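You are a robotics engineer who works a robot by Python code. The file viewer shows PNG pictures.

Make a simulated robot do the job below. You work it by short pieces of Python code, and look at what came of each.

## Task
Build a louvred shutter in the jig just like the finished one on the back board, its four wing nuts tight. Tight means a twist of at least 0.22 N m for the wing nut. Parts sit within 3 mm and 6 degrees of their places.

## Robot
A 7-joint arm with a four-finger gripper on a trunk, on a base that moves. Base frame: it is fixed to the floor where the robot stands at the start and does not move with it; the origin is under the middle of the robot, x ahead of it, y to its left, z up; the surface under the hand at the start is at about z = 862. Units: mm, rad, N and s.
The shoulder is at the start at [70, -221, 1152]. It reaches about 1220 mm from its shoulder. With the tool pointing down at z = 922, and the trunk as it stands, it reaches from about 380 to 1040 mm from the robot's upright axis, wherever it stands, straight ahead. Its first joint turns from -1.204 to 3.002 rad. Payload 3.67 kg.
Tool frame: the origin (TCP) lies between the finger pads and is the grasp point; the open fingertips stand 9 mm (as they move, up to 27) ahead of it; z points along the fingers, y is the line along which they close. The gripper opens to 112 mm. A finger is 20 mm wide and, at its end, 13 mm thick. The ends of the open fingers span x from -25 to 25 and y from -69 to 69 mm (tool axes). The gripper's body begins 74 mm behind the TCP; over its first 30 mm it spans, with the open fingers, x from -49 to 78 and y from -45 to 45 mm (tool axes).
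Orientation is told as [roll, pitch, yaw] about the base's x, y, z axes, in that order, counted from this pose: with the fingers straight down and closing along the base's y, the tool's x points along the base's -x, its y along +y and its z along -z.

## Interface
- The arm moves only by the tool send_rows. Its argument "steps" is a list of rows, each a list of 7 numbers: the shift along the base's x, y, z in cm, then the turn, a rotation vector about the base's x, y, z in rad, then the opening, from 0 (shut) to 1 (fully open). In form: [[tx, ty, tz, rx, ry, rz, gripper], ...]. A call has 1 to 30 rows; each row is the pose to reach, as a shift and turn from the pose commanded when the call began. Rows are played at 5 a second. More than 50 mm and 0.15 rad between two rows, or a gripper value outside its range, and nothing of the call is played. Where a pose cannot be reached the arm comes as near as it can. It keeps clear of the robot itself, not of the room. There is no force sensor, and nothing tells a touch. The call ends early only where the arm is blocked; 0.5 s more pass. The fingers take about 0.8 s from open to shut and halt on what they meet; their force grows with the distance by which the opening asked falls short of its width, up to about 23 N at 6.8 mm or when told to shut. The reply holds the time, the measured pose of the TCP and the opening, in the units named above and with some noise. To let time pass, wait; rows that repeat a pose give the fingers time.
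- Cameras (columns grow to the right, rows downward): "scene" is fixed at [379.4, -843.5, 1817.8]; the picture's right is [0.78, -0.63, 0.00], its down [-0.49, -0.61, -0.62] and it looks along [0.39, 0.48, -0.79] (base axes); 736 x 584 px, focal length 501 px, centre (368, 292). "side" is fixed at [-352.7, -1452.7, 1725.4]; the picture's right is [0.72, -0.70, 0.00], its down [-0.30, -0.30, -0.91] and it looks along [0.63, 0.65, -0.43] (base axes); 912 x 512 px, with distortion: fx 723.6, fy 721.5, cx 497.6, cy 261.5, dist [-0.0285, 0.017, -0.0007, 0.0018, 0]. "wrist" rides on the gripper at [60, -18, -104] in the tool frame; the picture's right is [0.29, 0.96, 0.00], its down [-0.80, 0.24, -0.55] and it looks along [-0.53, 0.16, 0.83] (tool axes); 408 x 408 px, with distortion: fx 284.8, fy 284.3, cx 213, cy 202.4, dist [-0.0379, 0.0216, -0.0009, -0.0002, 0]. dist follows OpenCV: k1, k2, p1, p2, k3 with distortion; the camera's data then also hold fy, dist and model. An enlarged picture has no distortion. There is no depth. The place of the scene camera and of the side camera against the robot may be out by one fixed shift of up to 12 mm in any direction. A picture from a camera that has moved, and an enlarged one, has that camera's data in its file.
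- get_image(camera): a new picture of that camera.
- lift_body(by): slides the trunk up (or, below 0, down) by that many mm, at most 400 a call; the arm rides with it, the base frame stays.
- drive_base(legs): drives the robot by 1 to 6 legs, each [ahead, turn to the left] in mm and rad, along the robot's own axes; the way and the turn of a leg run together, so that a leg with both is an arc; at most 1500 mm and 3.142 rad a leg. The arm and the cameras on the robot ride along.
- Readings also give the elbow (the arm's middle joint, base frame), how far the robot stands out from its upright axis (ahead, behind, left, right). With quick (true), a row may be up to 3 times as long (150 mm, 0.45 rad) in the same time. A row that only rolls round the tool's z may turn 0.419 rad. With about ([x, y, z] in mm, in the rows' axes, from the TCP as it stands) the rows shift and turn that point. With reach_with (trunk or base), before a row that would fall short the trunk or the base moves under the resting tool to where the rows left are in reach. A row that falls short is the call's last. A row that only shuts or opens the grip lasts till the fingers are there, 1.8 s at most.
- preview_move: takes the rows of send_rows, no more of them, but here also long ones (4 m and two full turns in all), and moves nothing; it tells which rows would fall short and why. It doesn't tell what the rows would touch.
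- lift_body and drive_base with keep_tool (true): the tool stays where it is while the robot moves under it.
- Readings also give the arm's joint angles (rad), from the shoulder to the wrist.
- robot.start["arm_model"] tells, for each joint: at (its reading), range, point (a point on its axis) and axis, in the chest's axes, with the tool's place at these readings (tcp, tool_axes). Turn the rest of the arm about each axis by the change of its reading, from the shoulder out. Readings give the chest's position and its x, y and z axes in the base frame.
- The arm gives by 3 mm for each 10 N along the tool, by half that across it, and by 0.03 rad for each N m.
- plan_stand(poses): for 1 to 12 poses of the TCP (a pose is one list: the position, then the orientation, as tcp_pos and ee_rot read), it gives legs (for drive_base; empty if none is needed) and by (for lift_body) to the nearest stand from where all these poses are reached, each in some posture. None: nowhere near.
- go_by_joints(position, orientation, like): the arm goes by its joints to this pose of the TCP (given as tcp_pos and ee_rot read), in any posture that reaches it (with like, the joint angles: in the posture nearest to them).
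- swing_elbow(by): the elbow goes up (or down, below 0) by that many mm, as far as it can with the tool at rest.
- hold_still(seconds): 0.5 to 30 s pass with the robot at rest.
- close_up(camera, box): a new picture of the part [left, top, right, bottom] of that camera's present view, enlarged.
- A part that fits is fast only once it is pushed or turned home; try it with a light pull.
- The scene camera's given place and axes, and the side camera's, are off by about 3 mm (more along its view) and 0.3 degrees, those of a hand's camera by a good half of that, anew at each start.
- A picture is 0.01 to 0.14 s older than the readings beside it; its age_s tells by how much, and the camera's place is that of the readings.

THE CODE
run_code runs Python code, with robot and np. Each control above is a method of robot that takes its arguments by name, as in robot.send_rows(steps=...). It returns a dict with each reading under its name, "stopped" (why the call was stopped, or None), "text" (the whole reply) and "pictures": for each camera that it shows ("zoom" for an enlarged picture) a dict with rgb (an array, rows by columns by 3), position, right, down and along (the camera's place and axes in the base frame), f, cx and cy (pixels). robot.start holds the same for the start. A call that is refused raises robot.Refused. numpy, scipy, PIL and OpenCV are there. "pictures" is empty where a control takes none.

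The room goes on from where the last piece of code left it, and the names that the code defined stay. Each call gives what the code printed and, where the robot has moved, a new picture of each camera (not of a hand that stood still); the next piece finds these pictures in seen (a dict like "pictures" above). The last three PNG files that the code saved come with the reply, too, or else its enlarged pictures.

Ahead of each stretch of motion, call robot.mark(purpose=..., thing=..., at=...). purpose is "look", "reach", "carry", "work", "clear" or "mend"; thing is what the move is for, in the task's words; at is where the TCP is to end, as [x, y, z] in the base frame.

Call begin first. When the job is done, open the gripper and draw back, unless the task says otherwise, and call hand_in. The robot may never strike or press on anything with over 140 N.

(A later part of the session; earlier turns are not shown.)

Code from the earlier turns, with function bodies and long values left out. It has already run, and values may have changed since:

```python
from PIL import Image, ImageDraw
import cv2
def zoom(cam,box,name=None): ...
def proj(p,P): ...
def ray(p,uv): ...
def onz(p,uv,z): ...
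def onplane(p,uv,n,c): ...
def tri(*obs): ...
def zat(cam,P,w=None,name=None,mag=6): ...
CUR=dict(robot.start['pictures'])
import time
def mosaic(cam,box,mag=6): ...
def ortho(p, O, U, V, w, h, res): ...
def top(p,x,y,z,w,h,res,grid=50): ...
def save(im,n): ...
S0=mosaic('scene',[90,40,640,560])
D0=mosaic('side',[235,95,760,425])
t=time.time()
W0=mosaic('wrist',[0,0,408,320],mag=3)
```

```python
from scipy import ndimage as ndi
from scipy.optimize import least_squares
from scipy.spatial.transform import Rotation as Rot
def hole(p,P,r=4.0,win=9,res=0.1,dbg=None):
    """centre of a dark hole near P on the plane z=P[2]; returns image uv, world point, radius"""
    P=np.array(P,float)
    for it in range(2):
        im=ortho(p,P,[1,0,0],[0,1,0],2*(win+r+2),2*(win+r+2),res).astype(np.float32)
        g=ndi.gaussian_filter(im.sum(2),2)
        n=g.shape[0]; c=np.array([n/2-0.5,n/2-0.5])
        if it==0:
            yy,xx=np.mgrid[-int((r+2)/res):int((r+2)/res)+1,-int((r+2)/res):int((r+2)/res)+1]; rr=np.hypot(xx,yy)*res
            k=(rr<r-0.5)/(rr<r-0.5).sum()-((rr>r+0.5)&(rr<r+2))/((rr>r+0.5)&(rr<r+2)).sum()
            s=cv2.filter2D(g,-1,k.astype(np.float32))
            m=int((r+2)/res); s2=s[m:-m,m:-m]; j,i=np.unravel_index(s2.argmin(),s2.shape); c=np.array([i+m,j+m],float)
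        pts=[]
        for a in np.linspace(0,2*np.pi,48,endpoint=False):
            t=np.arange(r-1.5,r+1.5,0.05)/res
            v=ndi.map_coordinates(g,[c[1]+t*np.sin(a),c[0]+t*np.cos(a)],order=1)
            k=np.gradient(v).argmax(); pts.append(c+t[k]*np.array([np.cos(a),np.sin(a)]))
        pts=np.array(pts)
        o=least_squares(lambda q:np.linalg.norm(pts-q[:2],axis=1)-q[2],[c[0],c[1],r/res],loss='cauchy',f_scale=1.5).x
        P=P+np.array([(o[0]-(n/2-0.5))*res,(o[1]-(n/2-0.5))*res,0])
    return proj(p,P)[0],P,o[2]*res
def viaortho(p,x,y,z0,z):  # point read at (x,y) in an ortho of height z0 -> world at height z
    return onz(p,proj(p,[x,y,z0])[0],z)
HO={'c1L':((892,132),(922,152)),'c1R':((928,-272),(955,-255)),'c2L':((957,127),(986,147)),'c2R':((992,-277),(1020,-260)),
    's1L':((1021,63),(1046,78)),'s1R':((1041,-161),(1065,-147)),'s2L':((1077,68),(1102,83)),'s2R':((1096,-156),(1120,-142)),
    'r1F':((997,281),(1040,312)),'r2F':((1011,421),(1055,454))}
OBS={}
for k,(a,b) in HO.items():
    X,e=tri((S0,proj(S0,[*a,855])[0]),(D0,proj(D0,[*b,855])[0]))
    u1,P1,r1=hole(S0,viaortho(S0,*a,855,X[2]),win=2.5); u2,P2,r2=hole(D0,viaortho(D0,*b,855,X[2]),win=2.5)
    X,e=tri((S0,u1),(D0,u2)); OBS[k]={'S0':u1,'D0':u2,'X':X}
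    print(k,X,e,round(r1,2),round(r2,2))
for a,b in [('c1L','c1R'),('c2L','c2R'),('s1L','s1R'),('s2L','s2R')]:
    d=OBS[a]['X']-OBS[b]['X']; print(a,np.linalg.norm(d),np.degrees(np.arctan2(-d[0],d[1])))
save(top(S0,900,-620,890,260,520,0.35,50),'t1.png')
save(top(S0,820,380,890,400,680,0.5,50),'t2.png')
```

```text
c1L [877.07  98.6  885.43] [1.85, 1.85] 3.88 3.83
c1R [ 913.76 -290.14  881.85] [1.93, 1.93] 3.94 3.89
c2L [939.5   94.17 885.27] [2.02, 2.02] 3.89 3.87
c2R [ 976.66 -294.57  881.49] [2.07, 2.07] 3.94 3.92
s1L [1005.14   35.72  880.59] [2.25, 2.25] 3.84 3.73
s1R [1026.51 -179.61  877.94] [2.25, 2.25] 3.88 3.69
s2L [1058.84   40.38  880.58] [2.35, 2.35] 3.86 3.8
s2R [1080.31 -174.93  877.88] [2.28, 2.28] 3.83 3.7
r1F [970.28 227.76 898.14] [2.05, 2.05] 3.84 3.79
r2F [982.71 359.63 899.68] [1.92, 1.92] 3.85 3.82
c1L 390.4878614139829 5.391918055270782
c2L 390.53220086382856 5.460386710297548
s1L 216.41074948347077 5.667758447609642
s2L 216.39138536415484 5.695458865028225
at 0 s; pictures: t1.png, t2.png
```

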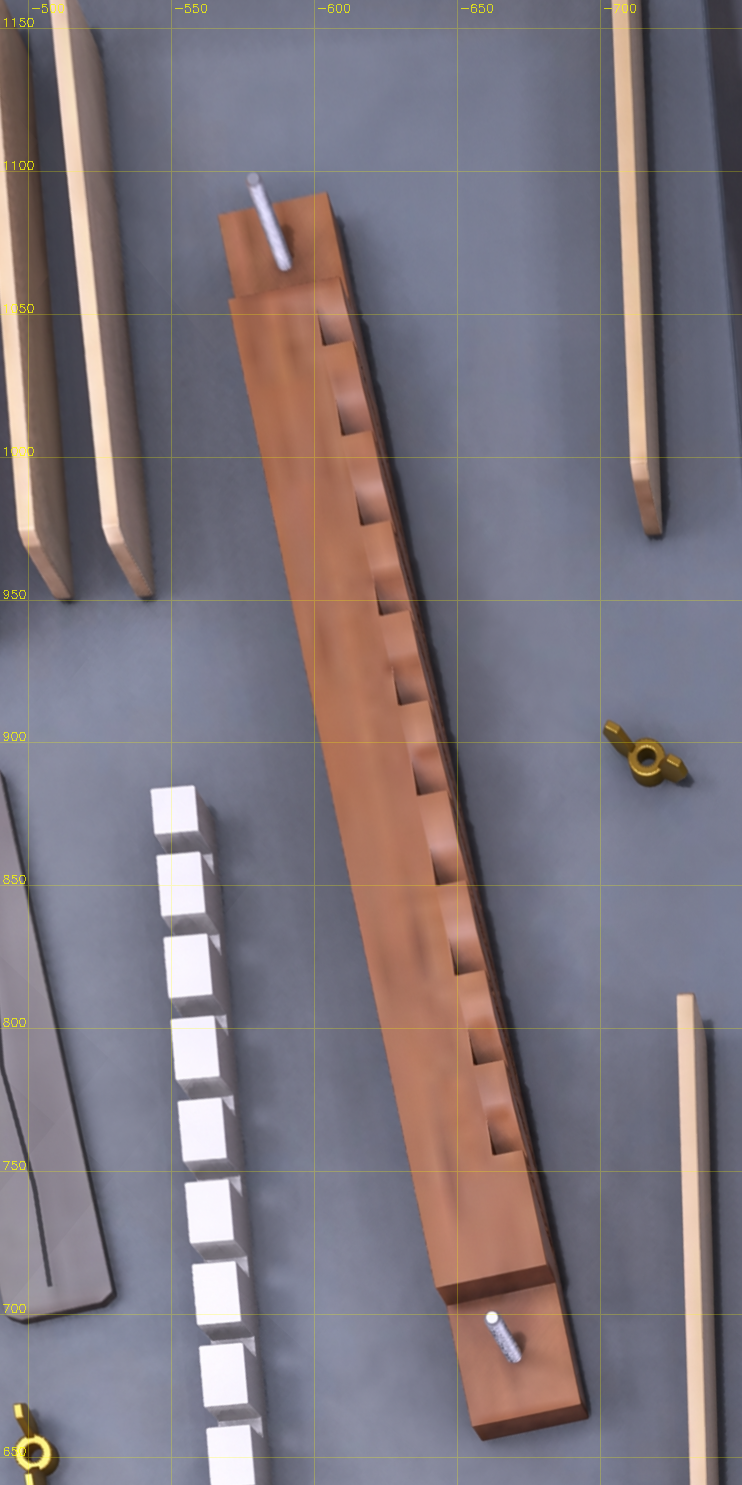

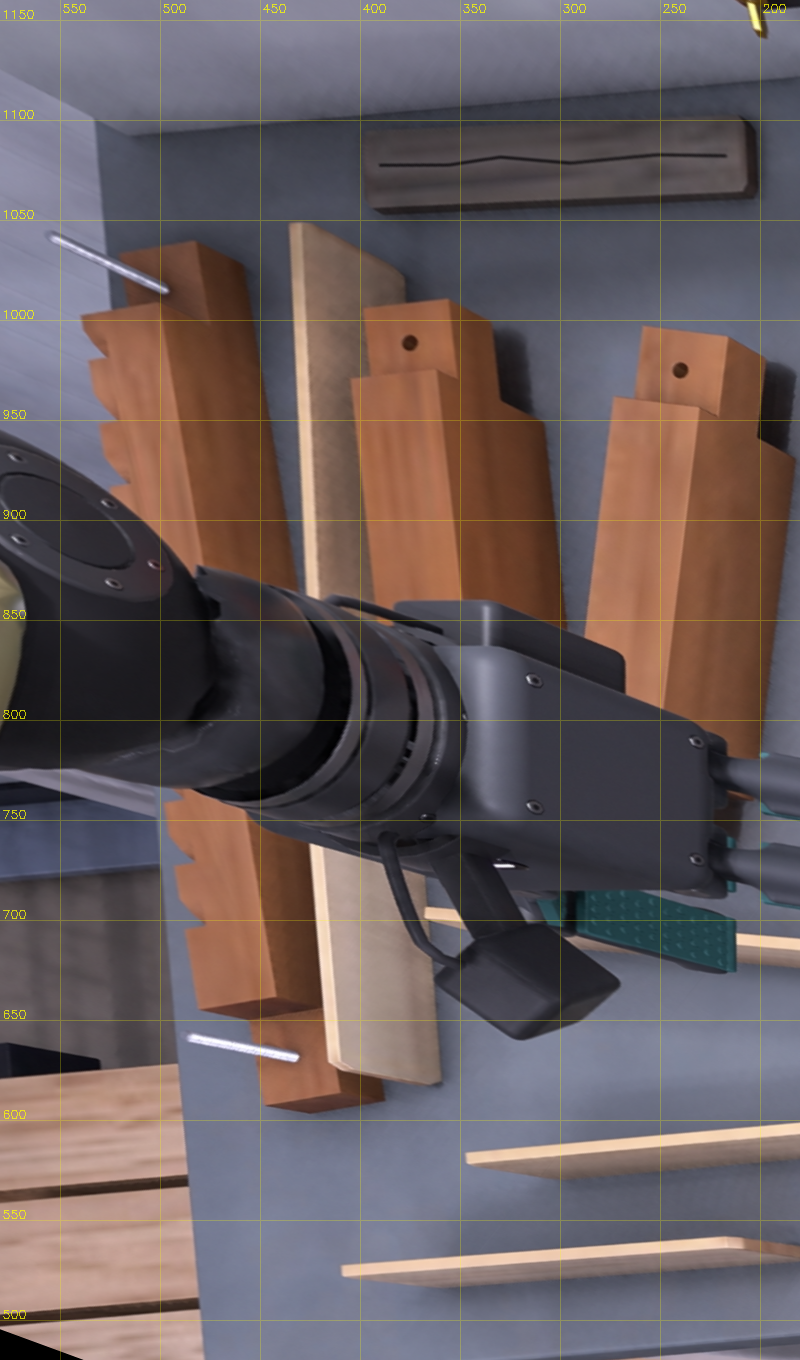

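```python
src=r'''
import numpy as np, cv2
from scipy import ndimage as ndi
from scipy.optimize import least_squares
from scipy.spatial.transform import Rotation as Rot
# a shape: dict(seg=[(A,B,n1,n2,r,kind)], box=[(lo,hi)]) ; kind 0 edge, 1 flat line on face n1, 2 cylinder
def Sh(): return dict(seg=[],box=[])
def seg(s,A,B,n1,n2=None,r=0.,kind=0):
    if n2 is None: n2=n1; kind=max(kind,1)
    s['seg'].append(np.concatenate([A,B,n1,n2,[r,kind]]).astype(float))
def box(s,lo,hi,r=0.,skip=(),occ=True):
    lo=np.array(lo,float);hi=np.array(hi,float); lo,hi=np.minimum(lo,hi),np.maximum(lo,hi)
    if occ: s['box'].append((lo,hi))
    l=lo+r;h=hi-r;E=np.eye(3)
    for a in range(3):
        b,c=(a+1)%3,(a+2)%3
        for sb in(-1,1):
            for sc in(-1,1):
                nm={('-+'[sb>0]+'xyz'[b]),('-+'[sc>0]+'xyz'[c])}
                if any((set([k]) if isinstance(k,str) else set(k))<=nm for k in skip): continue
                A=np.zeros(3);A[b]=h[b] if sb>0 else l[b];A[c]=h[c] if sc>0 else l[c];B=A.copy();A[a]=l[a];B[a]=h[a]
                seg(s,A,B,sb*E[b],sc*E[c],r)
def circ(s,c,R,n=20,nz=1):
    for a in np.linspace(0,2*np.pi,n,endpoint=False):
        e=np.array([np.cos(a),np.sin(a),0]);t=np.array([-e[1],e[0],0])*0.3
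        seg(s,np.array(c)+R*e-t,np.array(c)+R*e+t,[0,0,nz])
def cyl(s,A,B,R):
    seg(s,A,B,[0,0,0],[0,0,0],R,2); seg(s,A,B,[0,0,0],[0,0,0],-R,2)
def pose6(q):
    q=np.array(q,float)
    R=Rot.from_euler('xyz',[q[4] if len(q)>4 else 0,q[5] if len(q)>5 else 0,q[3]],degrees=True).as_matrix()
    return R,q[:3]
class Fit:
    def __init__(s): s.P={};s.pics={};s.objs={};s.prior={}
    def cam(s,name,P=None):
        P=P or s.P; p=s.pics[name]; k=p['cam']
        C=np.stack([p['right'],p['down'],p['along']],1).astype(float)
        U,_,Vt=np.linalg.svd(C);C=U@Vt
        o=np.array(p['position'],float); c=P['cam_'+k]
        if k=='wrist': o=o+C@c[:3]; C=C@Rot.from_rotvec(np.radians(c[3:6])).as_matrix()
        else: o=o+c[:3]+P['shift']; C=Rot.from_rotvec(np.radians(c[3:6])).as_matrix()@C
        if 'n_'+name in P:
            c=P['n_'+name]; o=o+c[:3]; C=Rot.from_rotvec(np.radians(c[3:6])).as_matrix()@C
        q=dict(p); q.update(position=o,right=C[:,0],down=C[:,1],along=C[:,2]); return q
    def world(s,on,P=None):
        P=P or s.P; sh,(R,t)=s.objs[on](P); S=np.array(sh['seg'])
        W=S.copy(); W[:,0:3]=S[:,0:3]@R.T+t;W[:,3:6]=S[:,3:6]@R.T+t;W[:,6:9]=S[:,6:9]@R.T;W[:,9:12]=S[:,9:12]@R.T
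        return W,[(lo,hi,R,t) for lo,hi in sh['box']]
    def samples(s,pn,on,occ=(),step=4.,crease=True):
        p=s.cam(pn);o=p['position'];W,bx=s.world(on)
        for k in occ:
            if k!=on: bx=bx+s.world(k)[1]
        out=[]
        for i,w in enumerate(W):
            A,B,n1,n2,r,kind=w[0:3],w[3:6],w[6:9],w[9:12],w[12],w[13]
            L=np.linalg.norm(B-A);T=(B-A)/L
            ts=np.array([0.5]) if L<step*1.2 else np.linspace(1.5/L,1-1.5/L,min(40,max(2,int(L/step))))
            for t in ts:
                X=A+t*(B-A);v=o-X;v/=np.linalg.norm(v);m=np.cross(T,v);nm=np.linalg.norm(m)
                if nm<0.15: continue
                m/=nm;f1,f2=n1@v,n2@v
                if kind==2: sg=1
                elif kind==1:
                    if f1<0.1: continue
                    sg=0
                else:
                    if max(f1,f2)<=0: continue
                    if min(f1,f2)>0:
                        if r>0.8 or not crease: continue
                        sg=0
                    else: sg=np.sign(m@(n1+n2))
                    if min(abs(f1),abs(f2))<0.04: continue
                out.append((i,t,sg,*(X+sg*r*m),*T))
        if not out: return np.zeros((0,9))
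        out=np.array(out);X=out[:,3:6];ok=np.ones(len(X),bool)
        for lo,hi,R,t in bx:
            a=(X-t)@R;d=(o-X)@R;d=np.where(abs(d)<1e-9,1e-9,d)
            t1=(lo+0.3-a)/d;t2=(hi-0.3-a)/d;tn=np.minimum(t1,t2).max(1);tf=np.maximum(t1,t2).min(1)
            ok&=~((tn<tf)&(tf>0)&(tn<1)&((tf-np.maximum(tn,0))*np.linalg.norm(d,axis=1)>1.5))
        ok&=((X-o)@p['along']>20)
        return out[ok]
    def measure(s,pn,on,win,occ=(),step=4.,thr=3.,crease=True):
        p=s.cam(pn);Q=s.samples(pn,on,occ,step,crease)
        if len(Q)==0: return None
        X=Q[:,3:6];uv=PROJ(p,X);t2=PROJ(p,X+Q[:,6:9])-uv;t2/=np.linalg.norm(t2,axis=1)[:,None];n2=np.stack([-t2[:,1],t2[:,0]],1)
        ppm=p['f']/((X-p['position'])@p['along']); w=np.maximum(win*ppm,2.5)
        H,Wd=p['rgb'].shape[:2]
        ok=(uv[:,0]>w+4)&(uv[:,0]<Wd-w-4)&(uv[:,1]>w+4)&(uv[:,1]<H-w-4)
        if p.get('mask') is not None:
            ok&=p['mask'][np.clip(uv[:,1].astype(int),0,H-1),np.clip(uv[:,0].astype(int),0,Wd-1)]>0
        Q,uv,t2,n2,ppm,w=Q[ok],uv[ok],t2[ok],n2[ok],ppm[ok],w[ok]
        if len(Q)==0: return None
        K=int(np.ceil(w.max()))+4;a=np.arange(-K,K+.01,.5);pr=0
        for b in(-1.5,0,1.5):
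            c=(uv[:,None]+a[None,:,None]*n2[:,None]+b*t2[:,None]-0.5).astype(np.float32)
            pr=pr+cv2.remap(p['rgb'],c[...,0],c[...,1],cv2.INTER_LINEAR,borderMode=cv2.BORDER_REPLICATE).astype(np.float32)/3
        g=np.linalg.norm(ndi.gaussian_filter1d(pr,2.0,axis=1,order=1),axis=2)*2
        pk=np.zeros_like(g,bool);pk[:,1:-1]=(g[:,1:-1]>=g[:,:-2])&(g[:,1:-1]>g[:,2:])
        sc=np.sqrt(g)*pk*np.exp(-0.5*(a[None]/(w[:,None]*0.8))**2)*(abs(a)[None]<=w[:,None])
        j=sc.argmax(1);i=np.arange(len(j));ok=(sc[i,j]>0)&(g[i,j]>thr);j=np.clip(j,1,len(a)-2)
        den=g[i,j-1]-2*g[i,j]+g[i,j+1];d=a[j]+0.25*(g[i,j-1]-g[i,j+1])/np.where(abs(den)<1e-9,-1,den)
        uv=uv+d[:,None]*n2
        dirs=np.stack([(uv[:,0]-p['cx'])/p['f'],(uv[:,1]-p['cy'])/p['f'],np.ones(len(uv))],1)
        if not ok.any(): return None
        return dict(pn=pn,on=on,i=Q[ok,0].astype(int),t=Q[ok,1],sg=Q[ok,2],dirs=dirs[ok],uv=uv[ok],ppm=ppm[ok])
    def resid(s,M,P,cache):
        if ('c',M['pn']) not in cache: cache['c',M['pn']]=s.cam(M['pn'],P)
        if ('o',M['on']) not in cache: cache['o',M['on']]=s.world(M['on'],P)[0]
        p=cache['c',M['pn']];W=cache['o',M['on']][M['i']]
        d=M['dirs']@np.stack([p['right'],p['down'],p['along']]);T=W[:,3:6]-W[:,0:3];X=W[:,0:3]+M['t'][:,None]*T
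        m=np.cross(T,-d);m/=np.linalg.norm(m,axis=1)[:,None]
        return ((X-p['position'])*m).sum(1)+M['sg']*W[:,12]
    def solve(s,pairs,free,wins=(3,2,1.2,.8),occ=(),step=4.,extra=None,verbose=True,sig=0.25,thr=3.,crease=True,keep=()):
        idx=[]
        for k in free:
            if isinstance(k,tuple): idx+=[(k[0],j) for j in k[1]]
            else: idx+=[(k,j) for j in range(len(s.P[k]))]
        def unpack(x):
            P={k:v for k,v in s.P.items()}
            for k in set(k for k,j in idx): P[k]=np.array(P[k],float)
            for (k,j),v in zip(idx,x): P[k][j]=v
            return P
        for win in wins:
            Ms=[s.measure(pn,on,win,occ,step,thr,crease) for pn,on in pairs];Ms=[m for m in Ms if m]+list(keep)
            sg=max(sig,win/4)
            x=np.array([s.P[k][j] for k,j in idx],float)
            def f(x):
                P=unpack(x);c={}
                r=np.concatenate([s.resid(M,P,c)/sg for M in Ms]) if Ms else np.zeros(0)
                pr=[(P[k][j]-s.prior[k][0][j])/s.prior[k][1][j] for k,j in idx if k in s.prior]
                if extra: pr=pr+list(extra(P))
                return r,np.array(pr)
            for it in range(5):
                r,pr=f(x)
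                if it in(0,2):
                    J=[]
                    for j in range(len(x)):
                        y=x.copy();y[j]+=1e-3;a,b=f(y);J.append(np.concatenate([a-r,b-pr])/1e-3)
                    J=np.array(J).T
                w=np.concatenate([0.3/(1+r**2),np.ones(len(pr))])
                Hh=(J*w[:,None]).T@J+np.eye(len(x))*1e-2
                x=x-np.linalg.solve(Hh,(J*w[:,None]).T@np.concatenate([r,pr]))
            s.P=unpack(x)
        s.Ms=Ms; sd=np.sqrt(np.diag(np.linalg.inv(Hh)));s.sd={}
        for (k,j),v in zip(idx,sd): s.sd.setdefault(k,[]).append(v)
        if verbose:
            for k in s.sd: print(k,np.round(s.P[k],2),'+-',np.round(s.sd[k],2))
            c={}
            print('; '.join('%s/%s n%d %.2f'%(M['pn'],M['on'],len(M['i']),np.median(abs(s.resid(M,s.P,c)))) for M in Ms[:len(Ms)-len(keep)]))
    def draw(s,pn,ons,occ=(),pad=30,scale=1.,maxw=1100,boxp=None,step=1.5):
        p=s.cam(pn);uv=np.concatenate([PROJ(p,s.samples(pn,on,occ,step)[:,3:6]) for on in ons]);H,W=p['rgb'].shape[:2]
        l,t=np.maximum(uv.min(0)-pad,0).astype(int);r,b=np.minimum(uv.max(0)+pad,[W,H]).astype(int)
        if boxp: l,t,r,b=boxp
        k=min(scale,maxw/max(r-l,b-t));im=cv2.resize(p['rgb'][t:b,l:r],None,fx=k,fy=k,interpolation=cv2.INTER_AREA if k<1 else cv2.INTER_CUBIC)
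        for u in (uv-[l,t])*k-0.5: cv2.circle(im,(int(u[0]*16),int(u[1]*16)),12,(0,255,0),-1,cv2.LINE_AA,4)
        return im
'''
open('fitlib.py','w').write(src); PROJ=proj; exec(src)
F=Fit()
F.P.update(shift=np.zeros(3),cam_scene=np.zeros(6),cam_side=np.zeros(6),cam_wrist=np.zeros(6))
F.prior.update(shift=(np.zeros(3),np.ones(3)*6),cam_scene=(np.zeros(6),[3,3,3,.25,.25,.25]),cam_side=(np.zeros(6),[3,3,3,.25,.25,.25]),cam_wrist=(np.zeros(6),[1.3,1.3,1.8,.15,.15,.15]))
S0['cam']='scene';D0['cam']='side';W0['cam']='wrist'
F.pics.update(S0=S0,D0=D0,W0=W0)
def jig(P):
    a1,a2,b1,b2,c1,d1,e1,e2,f1,f2,h,r,t,h2=P['jigdim']; s=Sh()
    for sx in(-1,1):
        for sy in(-1,1):
            box(s,[sx*a1,sy*b1,0],[sx*a2,sy*b2,h],r,skip=['-z'])
            box(s,[sx*c1,sy*d1,0],[sx*a1,sy*b2,h],r,skip=['-z','-+'[sx>0]+'x'])
            box(s,[sx*e1,sy*f1,0],[sx*e2,sy*f2,h2],r,skip=['-z'])
    box(s,[-a2,-b2,-t],[a2,b2,0],0)
    return s,pose6(P['jig'])
F.objs['jig']=jig
F.P['jigdim']=np.array([131,149,146,238,94,218,73,89,164,174,9,1.5,12,9.]); F.P['jig']=np.array([698.4,-108.5,861,4.9])
F.solve([('S0','jig')],[('jig',[0,1,3])],wins=(5,3,2))
F.solve([('S0','jig')],[('jig',[0,1,3]),'jigdim'],wins=(3,2,1.2,.8))
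save(F.draw('S0',['jig'],maxw=1400),'t1.png')
```

```text
jig [ 698.91 -110.2   861.      4.96] +- [0.11 0.11 0.03]
S0/jig n334 0.59
jig [ 699.2  -110.58  861.      4.96] +- [0.06 0.12 0.01]
jigdim [132.9  149.83 147.92 237.43  93.99 218.75  76.07  88.69 162.02 170.9    8.24  -0.76  12.34   8.32] +- [0.1  0.07 0.18 0.12 0.16 0.12 0.2  0.22 0.19 0.24 0.16 0.18 0.24 0.28]
S0/jig n429 0.10
at 0 s; pictures: t1.png
```

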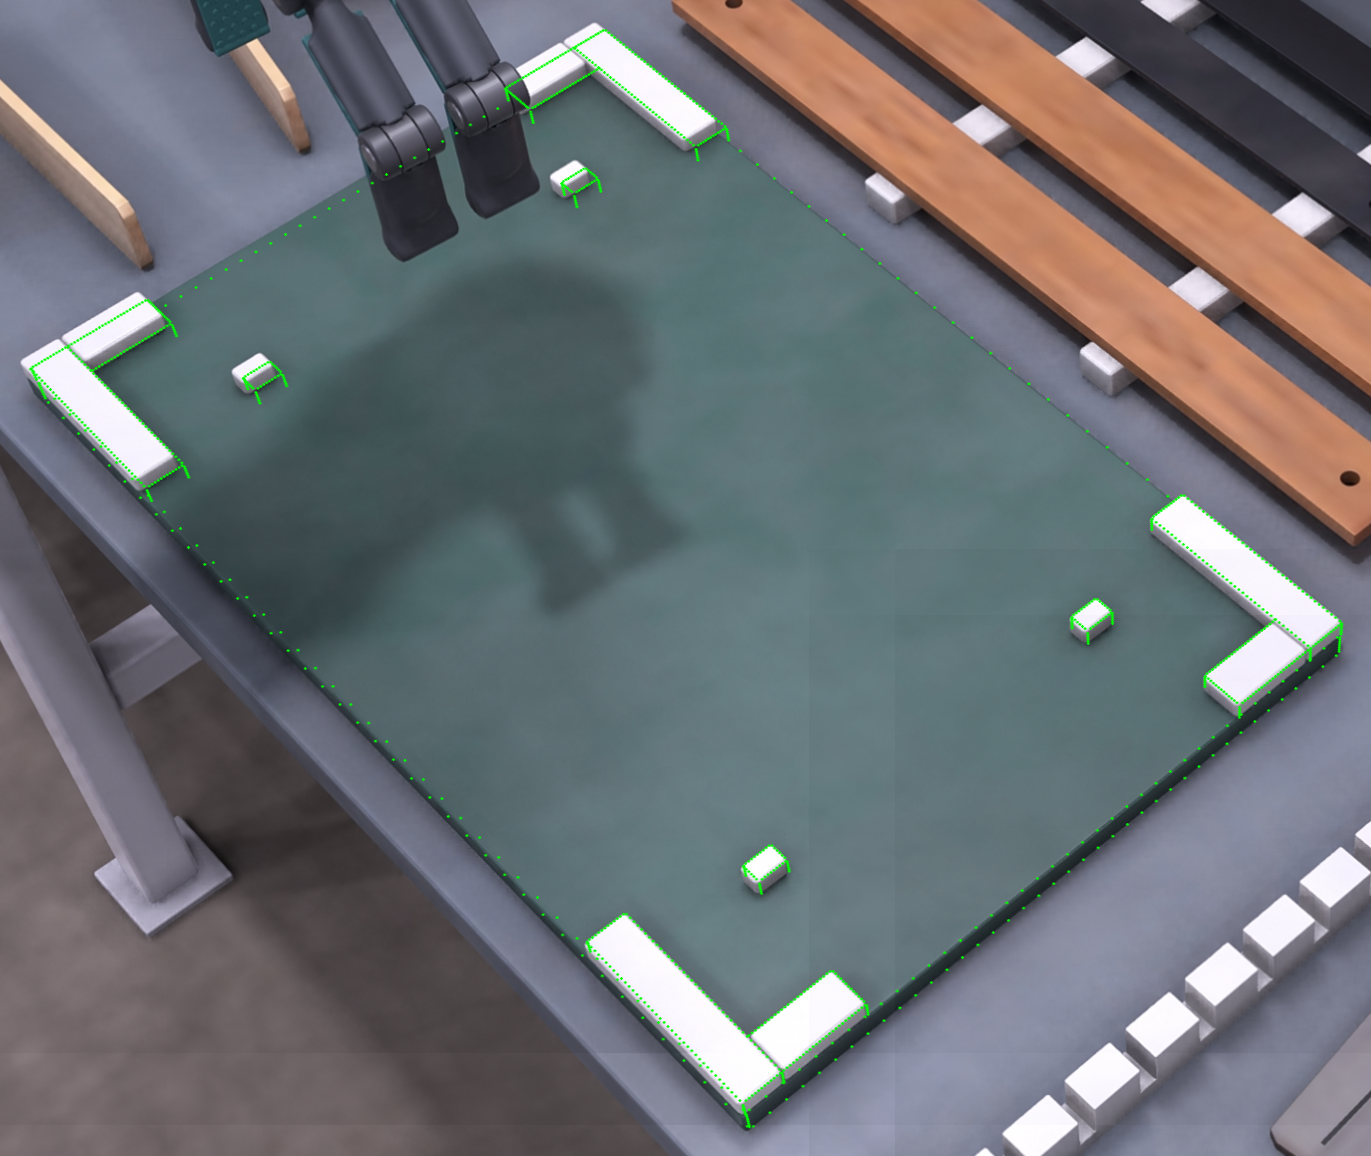

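```python
F.P['jigdim']=np.array([132.5,150,151,241,94,222,74.5,89,165,174.5,8,1.5,12,8.]); F.P['jig']=np.array([698.9,-107,861,4.96])
F.prior['jigdim']=(F.P['jigdim'].copy(),[3]*10+[1,0.2,1,1])
F.solve([('S0','jig')],[('jig',[0,1,3])],wins=(3,2))
F.solve([('S0','jig')],[('jig',[0,1,3]),'jigdim'],wins=(2,1.2,.8))
F.solve([('D0','jig')],['cam_side'],wins=(8,5,3,2,1))
F.solve([('W0','jig')],['cam_wrist'],wins=(8,5,3,2,1))
save(F.draw('S0',['jig'],maxw=1100),'t1.png')
save(F.draw('D0',['jig'],maxw=1100),'t2.png')
save(F.draw('W0',['jig'],maxw=1100),'t3.png')
```

```text
jig [ 699.24 -106.93  861.      4.94] +- [0.09 0.1  0.03]
S0/jig n374 0.41
jig [ 699.26 -107.5   861.      4.97] +- [0.06 0.09 0.01]
jigdim [133.29 149.45 151.08 240.57  94.5  221.99  75.37  89.79 163.39 177.34  10.2    1.47  12.19   7.21] +- [0.1  0.07 0.22 0.08 0.16 0.15 0.22 0.25 0.3  0.4  0.2  0.19 0.23 0.39]
S0/jig n362 0.08
cam_side [-0.89 -4.38 -2.64 -0.03 -0.    0.24] +- [1.02 0.61 1.03 0.02 0.02 0.03]
D0/jig n352 0.22
cam_wrist [ 2.76  3.59  1.35 -0.19  0.1  -0.01] +- [0.77 0.71 0.21 0.09 0.09 0.03]
W0/jig n107 0.11
at 0 s; pictures: t1.png, t2.png, t3.png
```

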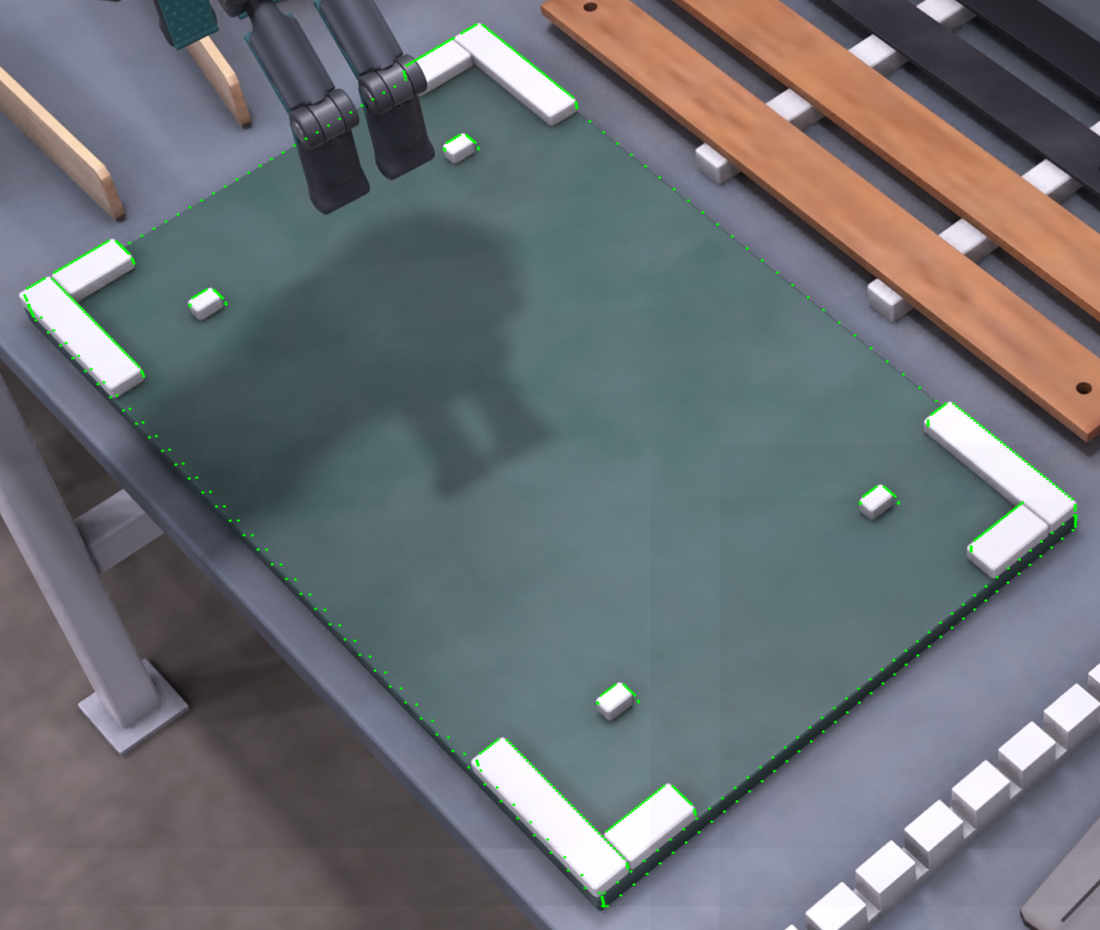

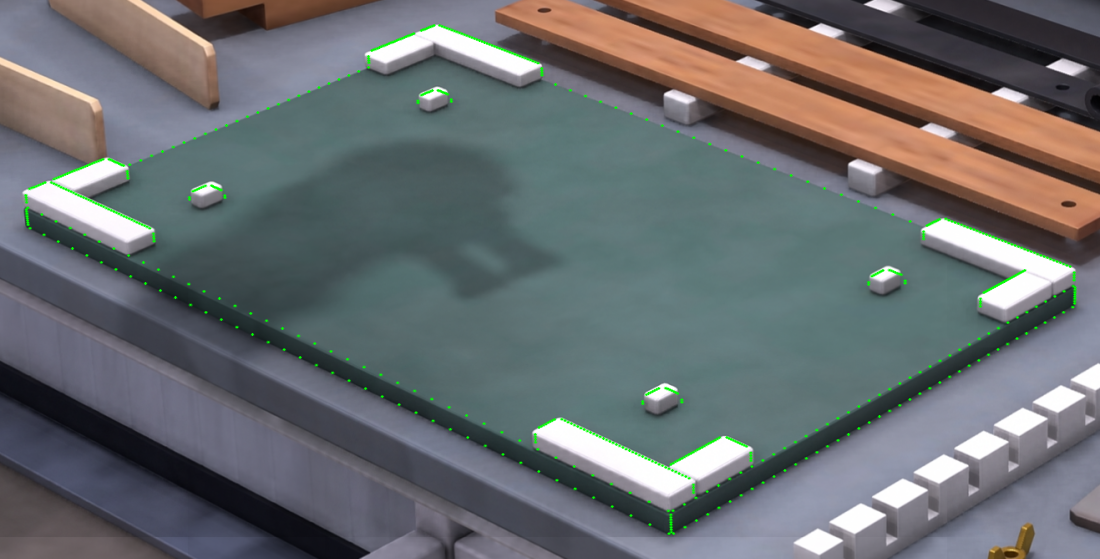

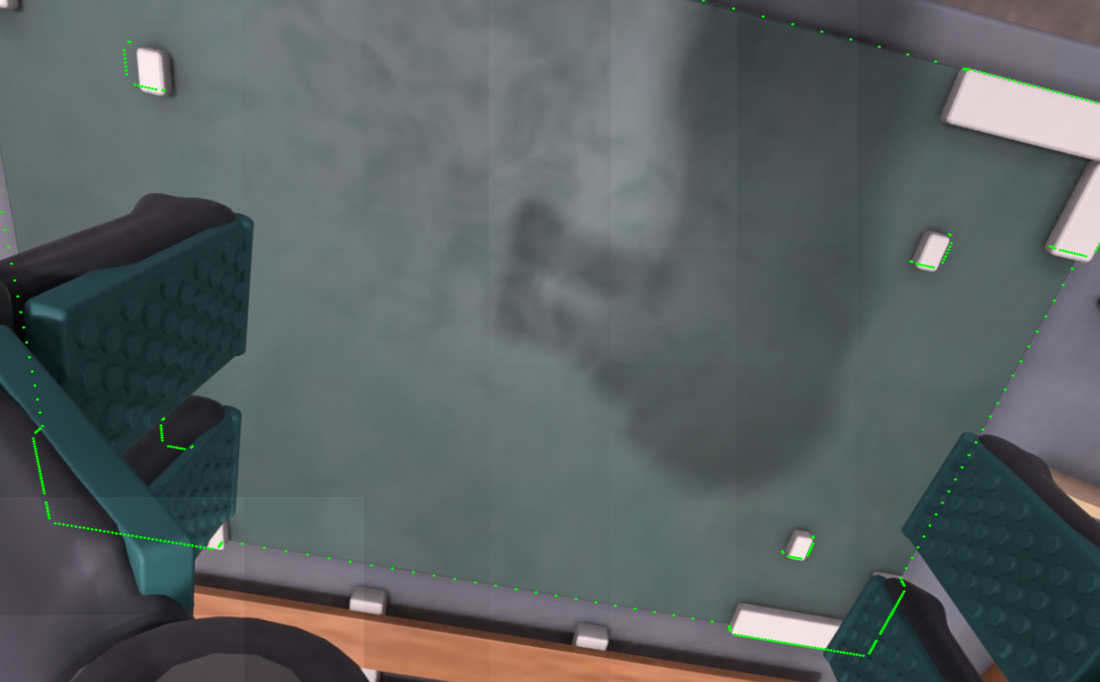

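```python
def jig(P):
    a1,a2,b1,b2,c1,d1,e1,e2,f1,f2,h,r,t,h2=P['jigdim']; s=Sh()
    for sx in(-1,1):
        for sy in(-1,1):
            box(s,[sx*a1,sy*b1,0],[sx*a2,sy*b2,h],r)
            box(s,[sx*c1,sy*d1,0],[sx*a1,sy*b2,h],r,skip=['-+'[sx>0]+'x'])
            box(s,[sx*e1,sy*f1,0],[sx*e2,sy*f2,h2],r)
    box(s,[-a2,-b2,-t],[a2,b2,0],0)
    return s,pose6(P['jig'])
F.objs['jig']=jig
F.P['jigdim']=np.array([132.5,149.5,151,240.5,94,222,74.5,89.5,165,175,9,1.5,12,8.])
F.prior['jigdim']=(F.P['jigdim'].copy(),[3]*10+[2,0.3,1,2])
F.P['cam_wrist']=np.zeros(6)
F.P['cam_scene']=np.zeros(6)
F.solve([('S0','jig'),('D0','jig')],[('jig',[0,1,3]),'jigdim','cam_side'],wins=(2,1.2,.8),step=2.5)
# wrist: points first
def WP(pn,x,y,z0): return proj(F.pics[pn],[x,y,z0])[0]
R,t=pose6(F.P['jig']); d=F.P['jigdim']; ex,ey=(d[6]+d[7])/2,(d[8]+d[9])/2
pts=[(t+R@[-ex,-ey,d[13]],(169,77)),(t+R@[-ex,ey,d[13]],(1037,280)),(t+R@[ex,ey,d[13]],(890,607))]
for k,uv in (('c1L',(872,789)),('c2L',(822,857))):
    X,e=tri((F.cam('S0'),OBS[k]['S0']),(F.cam('D0'),OBS[k]['D0'])); print(k,X,e); pts.append((X,uv))
for X,uv in pts: print(X,onz(W0,uv,X[2])-X)
for k in OBS:
    X,e=tri((F.cam('S0'),OBS[k]['S0']),(F.cam('D0'),OBS[k]['D0'])); print(k,X,e)
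```

```text
jig [ 698.67 -107.44  861.      4.96] +- [0.04 0.06 0.01]
jigdim [132.67 149.85 151.64 240.59  93.91 222.51  75.45  88.88 165.69 174.3   10.08   0.97  12.4   10.08] +- [0.07 0.05 0.14 0.06 0.11 0.1  0.18 0.15 0.16 0.14 0.12 0.16 0.11 0.16]
cam_side [-1.8  -5.06 -2.35 -0.03 -0.01  0.24] +- [0.73 0.52 0.71 0.01 0.02 0.02]
S0/jig n684 0.17; D0/jig n703 0.14
c1L [883.1  113.56 872.64] [0.02, 0.02]
c2L [946.28 109.15 872.54] [0.02, 0.02]
[ 631.51 -283.9   871.08] [-4.5   0.07  0.  ]
[602.12  54.81 871.08] [-3.08 -6.89  0.  ]
[765.82  69.02 871.08] [-6.98 -7.58  0.  ]
[883.1  113.56 872.64] [-6.32 -6.48  0.  ]
[946.28 109.15 872.54] [-6.52 -6.11  0.  ]
c1L [883.1  113.56 872.64] [0.02, 0.02]
c1R [ 918.   -282.99  872.41] [0.03, 0.03]
c2L [946.28 109.15 872.54] [0.02, 0.02]
c2R [ 981.25 -287.52  872.29] [0.02, 0.02]
s1L [1012.24   49.33  868.43] [0.07, 0.07]
s1R [1032.16 -170.61  867.85] [0.05, 0.05]
s2L [1066.51   54.1   868.47] [0.03, 0.03]
s2R [1086.31 -165.91  867.95] [0.06, 0.06]
r1F [978.43 246.35 884.31] [0.01, 0.01]
r2F [991.94 381.99 884.7 ] [0.13, 0.13]
at 0 s; pictures: none, as the robot has not moved
```

```python
def pick(pn,x,y,z0,z): return onz(F.cam(pn),proj(F.pics[pn],[x,y,z0])[0],z)
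def ZT(P): return P['jig'][2]-P['jigdim'][12]
def rel(P,n):
    q=np.array(P[n],float).copy(); q[2]+=ZT(P); return pose6(q)   # z counted from the table
def strip(n):
    def f(P):
        L,W,T,hs,hr,hx=P['stripdim'];s=Sh();box(s,[-W/2,-L/2,0],[W/2,L/2,T])
        for k in(-1,1): circ(s,[hx,k*hs/2,T],hr)
        return s,rel(P,n)
    return f
def strap(n):  # knuckle at -y
    def f(P):
        a,b,W,T,hs,hr,ky,kz,kr=P['strapdim'];s=Sh();box(s,[-W/2,-b,0],[W/2,a,T],skip=['-y'])
        for k in(-1,1): circ(s,[0,k*hs/2,T],hr)
        cyl(s,np.array([-W/2,-ky,kz]),np.array([W/2,-ky,kz]),kr)
        return s,rel(P,n)
    return f
def rail(n):  # along y
    def f(P):
        L,W,H,Lb,z1,z2,hs,hr=P['raildim'];s=Sh();box(s,[-W/2,-Lb/2,0],[W/2,Lb/2,H],skip=[('-y','-x'),('-y','+x'),('+y','-x'),('+y','+x')])
        for k in(-1,1):
            box(s,[-W/2,k*Lb/2,z1],[W/2,k*L/2,z2],skip=['-+'[k<0]+'y']); circ(s,[0,k*hs/2,z2],hr)
            for j in(-1,1):
                seg(s,[j*W/2,k*Lb/2,0],[j*W/2,k*Lb/2,z1],[j,0,0],[0,k,0]);seg(s,[j*W/2,k*Lb/2,z2],[j*W/2,k*Lb/2,H],[j,0,0],[0,k,0])
        return s,rel(P,n)
    return f
def stile(n,sx):  # along y, slots on side sx
    def f(P):
        L,W,H,Lb,z1,hs,sr,sh,hx=P['stiledim'];s=Sh()
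        box(s,[-W/2,-Lb/2,0],[W/2,Lb/2,H],skip=[('-y','-x'),('-y','+x'),('+y','-x'),('+y','+x'),('-y','-z'),('+y','-z'),('+z','-+'[sx>0]+'x')])
        for k in(-1,1):
            box(s,[-W/2,k*Lb/2,0],[W/2,k*L/2,z1],skip=['-+'[k<0]+'y']); cyl(s,np.array([hx*sx,k*hs/2,z1+1]),np.array([hx*sx,k*hs/2,sh-1]),sr)
            circ(s,[hx*sx,k*hs/2,sh],sr-0.3,n=8)
            for j in(-1,1): seg(s,[j*W/2,k*Lb/2,z1],[j*W/2,k*Lb/2,H],[j,0,0],[0,k,0])
        return s,rel(P,n)
    return f
def from2(a,b,z):
    a=np.array(a);b=np.array(b);d=a-b;c=(a+b)/2; return np.array([c[0],c[1],z,np.degrees(np.arctan2(-d[0],d[1])),0,0])
XX={k:tri((F.cam('S0'),OBS[k]['S0']),(F.cam('D0'),OBS[k]['D0']))[0] for k in OBS}
zt=ZT(F.P)
F.P['stripdim']=np.array([440,40,8,398,4,0.]);F.P['strapdim']=np.array([130,140,32,4,221,4,140,10,10.])
F.P['raildim']=np.array([261,40,44,181,18,36,221,4.]);F.P['stiledim']=np.array([440,40,36,358,18,398,3,58,0.])
for n in('c1','c2'): F.P[n]=from2(XX[n+'L'],XX[n+'R'],16); F.objs[n]=strip(n)
for n in('s1','s2'): F.P[n]=from2(XX[n+'L'],XX[n+'R'],16); F.objs[n]=strap(n)
F.P['r1']=from2(XX['r1F'],pick('D0',811,342,855,zt+36),0);F.P['r2']=from2(XX['r2F'],pick('D0',825,430,855,zt+36),0)
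F.objs['r1']=rail('r1');F.objs['r2']=rail('r2')
a=pick('S0',1066.9,-589.8,890,zt+18);b=pick('S0',684.5,-670.3,890,zt+18);print(a,b,np.linalg.norm(a-b));F.P['stR']=from2(a,b,0)
a=pick('S0',1014.5,497,890,zt+18);b=pick('S0',631,432,890,zt+18);print(a,b,np.linalg.norm(a-b));F.P['stL']=from2(a,b,0)
# yaw -90: local y -> +x, local x -> -y
F.objs['stR']=stile('stR',1);F.objs['stL']=stile('stL',-1)
for n in ['c1','c2','s1','s2','r1','r2','stR','stL']: print(n,F.P[n])
ALL=['c1','c2','s1','s2','r1','r2','stR','stL']
F.solve([(p,o) for p in('S0','D0') for o in ALL],[(n,[0,1,3]) for n in ALL]+[(n,[2]) for n in ALL[:4]]+['stripdim','strapdim','raildim','stiledim'],wins=(2.5,1.5,1,.7),occ=ALL)
save(F.draw('D0',['r1','r2','stL'],occ=ALL,maxw=1100),'t1.png')
save(F.draw('D0',['stR'],occ=ALL,maxw=1100),'t2.png')
save(F.draw('S0',['c1','c2','s1','s2'],occ=ALL,maxw=1100),'t3.png')
```

```text
[1084.26 -583.38  866.6 ] [ 692.22 -665.91  866.6 ] 400.62626696193706
[1030.52  530.68  866.6 ] [637.37 464.06 866.6 ] 398.75033145900153
c1 [900.55 -84.71  16.     5.03   0.     0.  ]
c2 [963.77 -89.19  16.     5.04   0.     0.  ]
s1 [1022.2   -60.64   16.      5.18    0.      0.  ]
s2 [1076.41  -55.91   16.      5.14    0.      0.  ]
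r1 [868.35 260.08   0.   -97.11   0.     0.  ]
r2 [881.63 370.23   0.   -83.92   0.     0.  ]
stR [ 888.24 -624.64    0.    -78.11    0.      0.  ]
stL [833.94 497.37   0.   -80.38   0.     0.  ]
c1 [900.46 -84.82  16.69   4.99   0.     0.  ] +- [0.08 0.11 0.02 0.09]
c2 [963.77 -89.22  16.49   5.01   0.     0.  ] +- [0.08 0.11 0.02 0.1 ]
s1 [1022.25  -60.53   16.17    5.02    0.      0.  ] +- [0.1  0.15 0.03 0.13]
s2 [1076.66  -55.6    15.98    5.03    0.      0.  ] +- [0.11 0.15 0.03 0.13]
r1 [868.61 259.89   0.   -97.14   0.     0.  ] +- [0.07 0.09 0.04]
r2 [882.24 370.41   0.   -83.78   0.     0.  ] +- [0.09 0.1  0.04]
stR [ 888.46 -624.59    0.    -78.13    0.      0.  ] +- [0.1  0.05 0.01]
stL [834.42 498.02   0.   -80.47   0.     0.  ] +- [0.07 0.13 0.03]
stripdim [442.11  40.03   7.3  398.36   3.86  -0.  ] +- [0.13 0.07 0.07 0.15 0.05 0.08]
strapdim [128.62 140.    32.35   3.34 221.4    3.76 145.05  14.03  10.99] +- [ 0.15 10.    0.08  0.09  0.15  0.05  1.17  1.    0.23]
raildim [261.04  43.43  43.79 179.53  18.6   35.78 221.2    3.76] +- [0.14 0.1  0.06 0.15 0.08 0.06 0.18 0.07]
stiledim [442.66  39.84  36.42 354.1   18.35 399.62   2.06  57.7   -0.02] +- [0.16 0.06 0.08 0.16 0.08 0.2  0.05 0.16 0.08]
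S0/c1 n196 0.05; S0/c2 n195 0.04; S0/s1 n162 0.08; S0/s2 n152 0.05; S0/r1 n193 0.11; S0/r2 n188 0.15; S0/stR n258 0.14; S0/stL n226 0.24; D0/c1 n196 0.06; D0/c2 n194 0.07; D0/s1 n172 0.14; D0/s2 n161 0.14; D0/r1 n302 0.11; D0/r2 n231 0.12; D0/stR n230 0.11; D0/stL n188 0.23
at 0 s; pictures: t1.png, t2.png, t3.png
```

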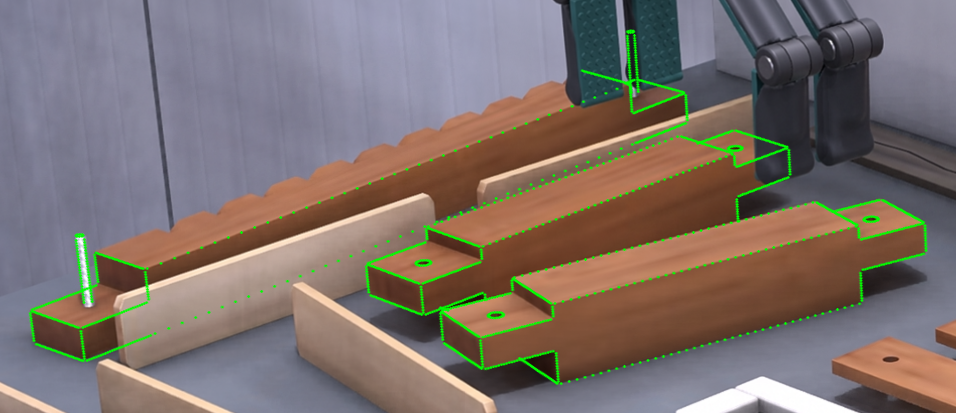

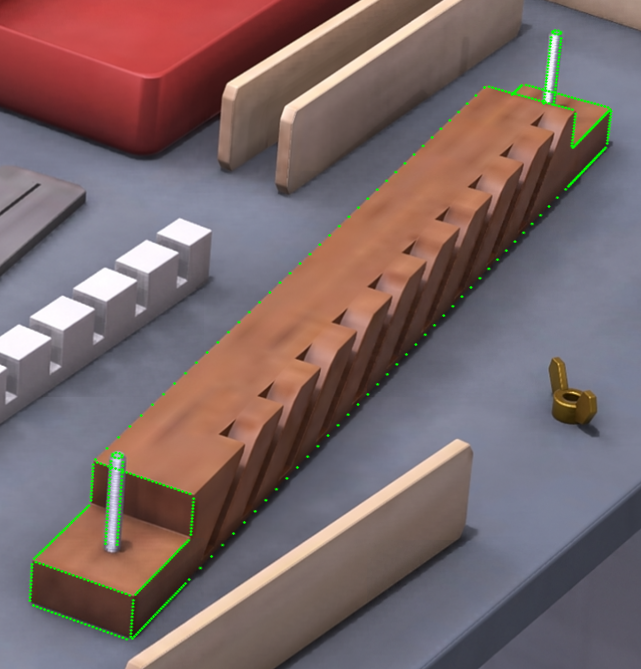

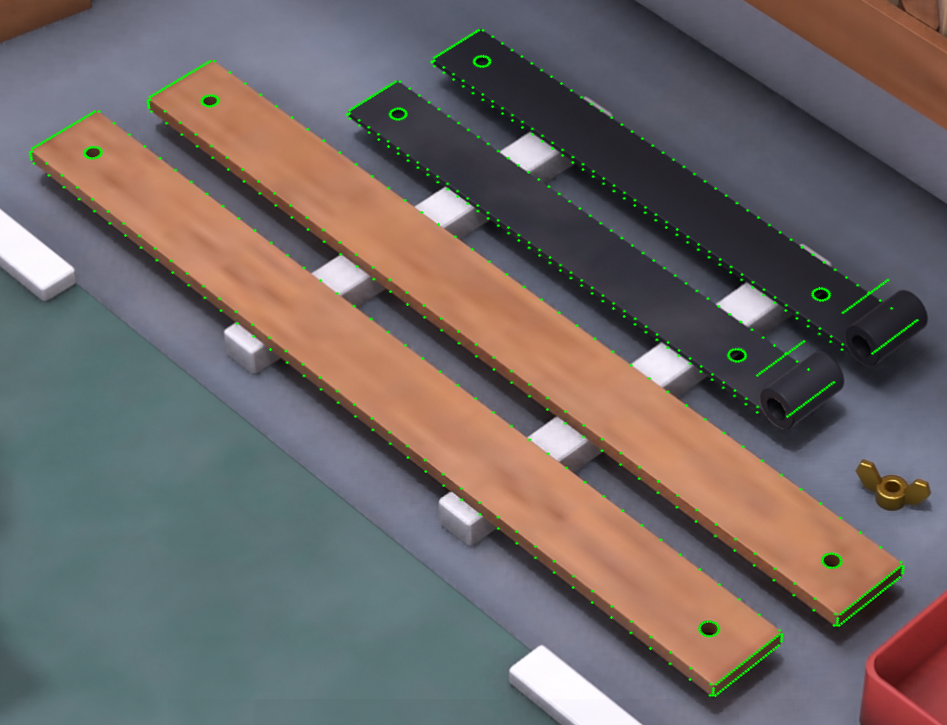

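```python
F.P['strapdim'][6:]=[154,10,10]
F.prior['strapdim']=(F.P['strapdim'].copy(),[3,0.01,3,1,3,1,4,3,1])
F.P['shift']=np.array([-5.,-6,-4.]); 
for n in ALL+['jig']: F.P[n][:2]+=np.array([-5,-6])-0.005*(F.P[n][:2]-[379,-843])
F.P['jig'][2]=861.8
for k in('stripdim','raildim','stiledim'): F.P[k]=F.P[k]*0.995
F.P['strapdim'][[0,4]]*=0.995
F.P['jigdim']*=0.995
pairs=[(p,o) for p in('S0','D0') for o in ALL+['jig']]
free=[(n,[0,1,3]) for n in ALL+['jig']]+[(n,[2]) for n in ALL[:4]]+['stripdim','strapdim','raildim','stiledim','jigdim','cam_side',('cam_scene',[3,4])]
F.solve(pairs,free,wins=(1.5,1,.7),occ=ALL)
R,t=pose6(F.P['jig']); d=F.P['jigdim']; ex,ey=(d[6]+d[7])/2,(d[8]+d[9])/2
pts=[(t+R@[-ex,-ey,d[13]],(169,77)),(t+R@[-ex,ey,d[13]],(1037,280)),(t+R@[ex,ey,d[13]],(890,607))]
for k,uv in (('c1L',(872,789)),('c2L',(822,857))):
    X,e=tri((F.cam('S0'),OBS[k]['S0']),(F.cam('D0'),OBS[k]['D0'])); pts.append((X,uv))
for X,uv in pts: print(X,onz(W0,uv,X[2])-X)
R,t=rel(F.P,'stR')
def gridim(im,res,w,h,g=10,u0=0,v0=0,flipv=True):
    im=im.copy();ov=im.copy()
    for a in np.arange(np.ceil((u0-w/2)/g)*g,u0+w/2,g):
        u=int((a-u0+w/2)/res);cv2.line(ov,(u,0),(u,im.shape[0]),(0,255,255),1);cv2.putText(im,'%g'%a,(u+1,10),0,0.35,(255,255,0),1)
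    for a in np.arange(np.ceil((v0-h/2)/g)*g,v0+h/2,g):
        v=int(((v0-a) if flipv else (a-v0))/res+h/2/res);cv2.line(ov,(0,v),(im.shape[1],v),(0,255,255),1);cv2.putText(im,'%g'%a,(1,v-1),0,0.35,(255,255,0),1)
    return cv2.addWeighted(im,0.8,ov,0.2,0)
def gam(im,g=0.6): return (255*(im/255.)**g).astype(np.uint8)
ims=[]
for yc in(-95,95):
    ims.append(gridim(gam(ortho(F.cam('D0'),t+R@[20,yc,18],R[:,1],-R[:,2],200,50,0.15)),0.15,200,50,10,yc,18))
    ims.append(gridim(gam(ortho(F.cam('S0'),t+R@[12,yc,36],R[:,1],R[:,0],200,30,0.15)),0.15,200,30,10,yc,12,False))
save(np.vstack(ims),'t1.png')
```

```text
c1 [890.01 -92.46  17.03   4.9    0.     0.  ] +- [0.68 0.59 0.02 0.27]
c2 [952.7  -97.21  17.12   4.91   0.     0.  ] +- [0.72 0.6  0.02 0.28]
s1 [1011.12  -68.39   16.54    4.91    0.      0.  ] +- [0.77 0.63 0.04 0.26]
s2 [1065.57  -63.24   15.83    4.89    0.      0.  ] +- [0.83 0.65 0.04 0.29]
r1 [859.42 251.67   0.   -97.08   0.     0.  ] +- [0.66 0.81 0.07]
r2 [873.28 362.14   0.   -83.74   0.     0.  ] +- [0.68 0.9  0.07]
stR [ 878.36 -629.53    0.    -78.17    0.      0.  ] +- [0.71 0.35 0.01]
stL [825.57 490.41   0.   -80.59   0.     0.  ] +- [0.66 1.   0.05]
jig [ 689.88 -113.82  861.8     4.9 ] +- [0.59 0.55 0.01]
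stripdim [440.41  39.69   7.19 396.88   3.89   0.07] +- [0.3  0.09 0.11 0.29 0.06 0.09]
strapdim [128.16 140.    32.01   2.96 220.7    3.82 153.53  10.35   9.8 ] +- [0.19 0.01 0.1  0.11 0.23 0.06 2.66 2.01 0.1 ]
raildim [259.33  43.17  43.2  177.97  18.    35.2  219.68   3.73] +- [0.27 0.12 0.1  0.22 0.13 0.11 0.31 0.09]
stiledim [441.07  39.7   35.49 352.7   17.61 398.74   1.95  56.69  -0.43] +- [0.31 0.07 0.1  0.3  0.1  0.33 0.05 0.22 0.08]
jigdim [132.1  149.16 151.08 240.31  93.56 221.81  75.6   88.33 165.21 174.11   9.89   1.25  11.84   9.99] +- [0.1  0.08 0.19 0.14 0.15 0.17 0.18 0.18 0.22 0.22 0.17 0.2  0.15 0.3 ]
cam_side [ 1.39 -2.59  1.88  0.07  0.3   0.23] +- [0.63 0.3  0.54 0.01 0.02 0.01]
cam_scene [0.   0.   0.   0.14 0.16 0.  ] +- [0.02 0.03]
S0/c1 n193 0.03; S0/c2 n191 0.03; S0/s1 n161 0.05; S0/s2 n151 0.06; S0/r1 n195 0.07; S0/r2 n196 0.07; S0/stR n255 0.07; S0/stL n223 0.08; S0/jig n473 0.09; D0/c1 n65 0.31; D0/c2 n84 0.51; D0/s1 n87 0.17; D0/s2 n68 0.09; D0/r1 n114 0.55; D0/r2 n127 0.72; D0/stR n105 0.32; D0/stL n180 0.35; D0/jig n152 0.24
[ 622.71 -289.86  871.79] [4.18 6.34 0.  ]
[593.72  48.22 871.79] [ 5.25 -0.64  0.  ]
[757.05  62.22 871.79] [ 1.41 -1.16  0.  ]
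[875.24 109.06 870.31] [ 3.58 -0.44  0.  ]
[938.59 104.99 869.66] [ 4.18 -0.09  0.  ]
at 0 s; pictures: t1.png
```

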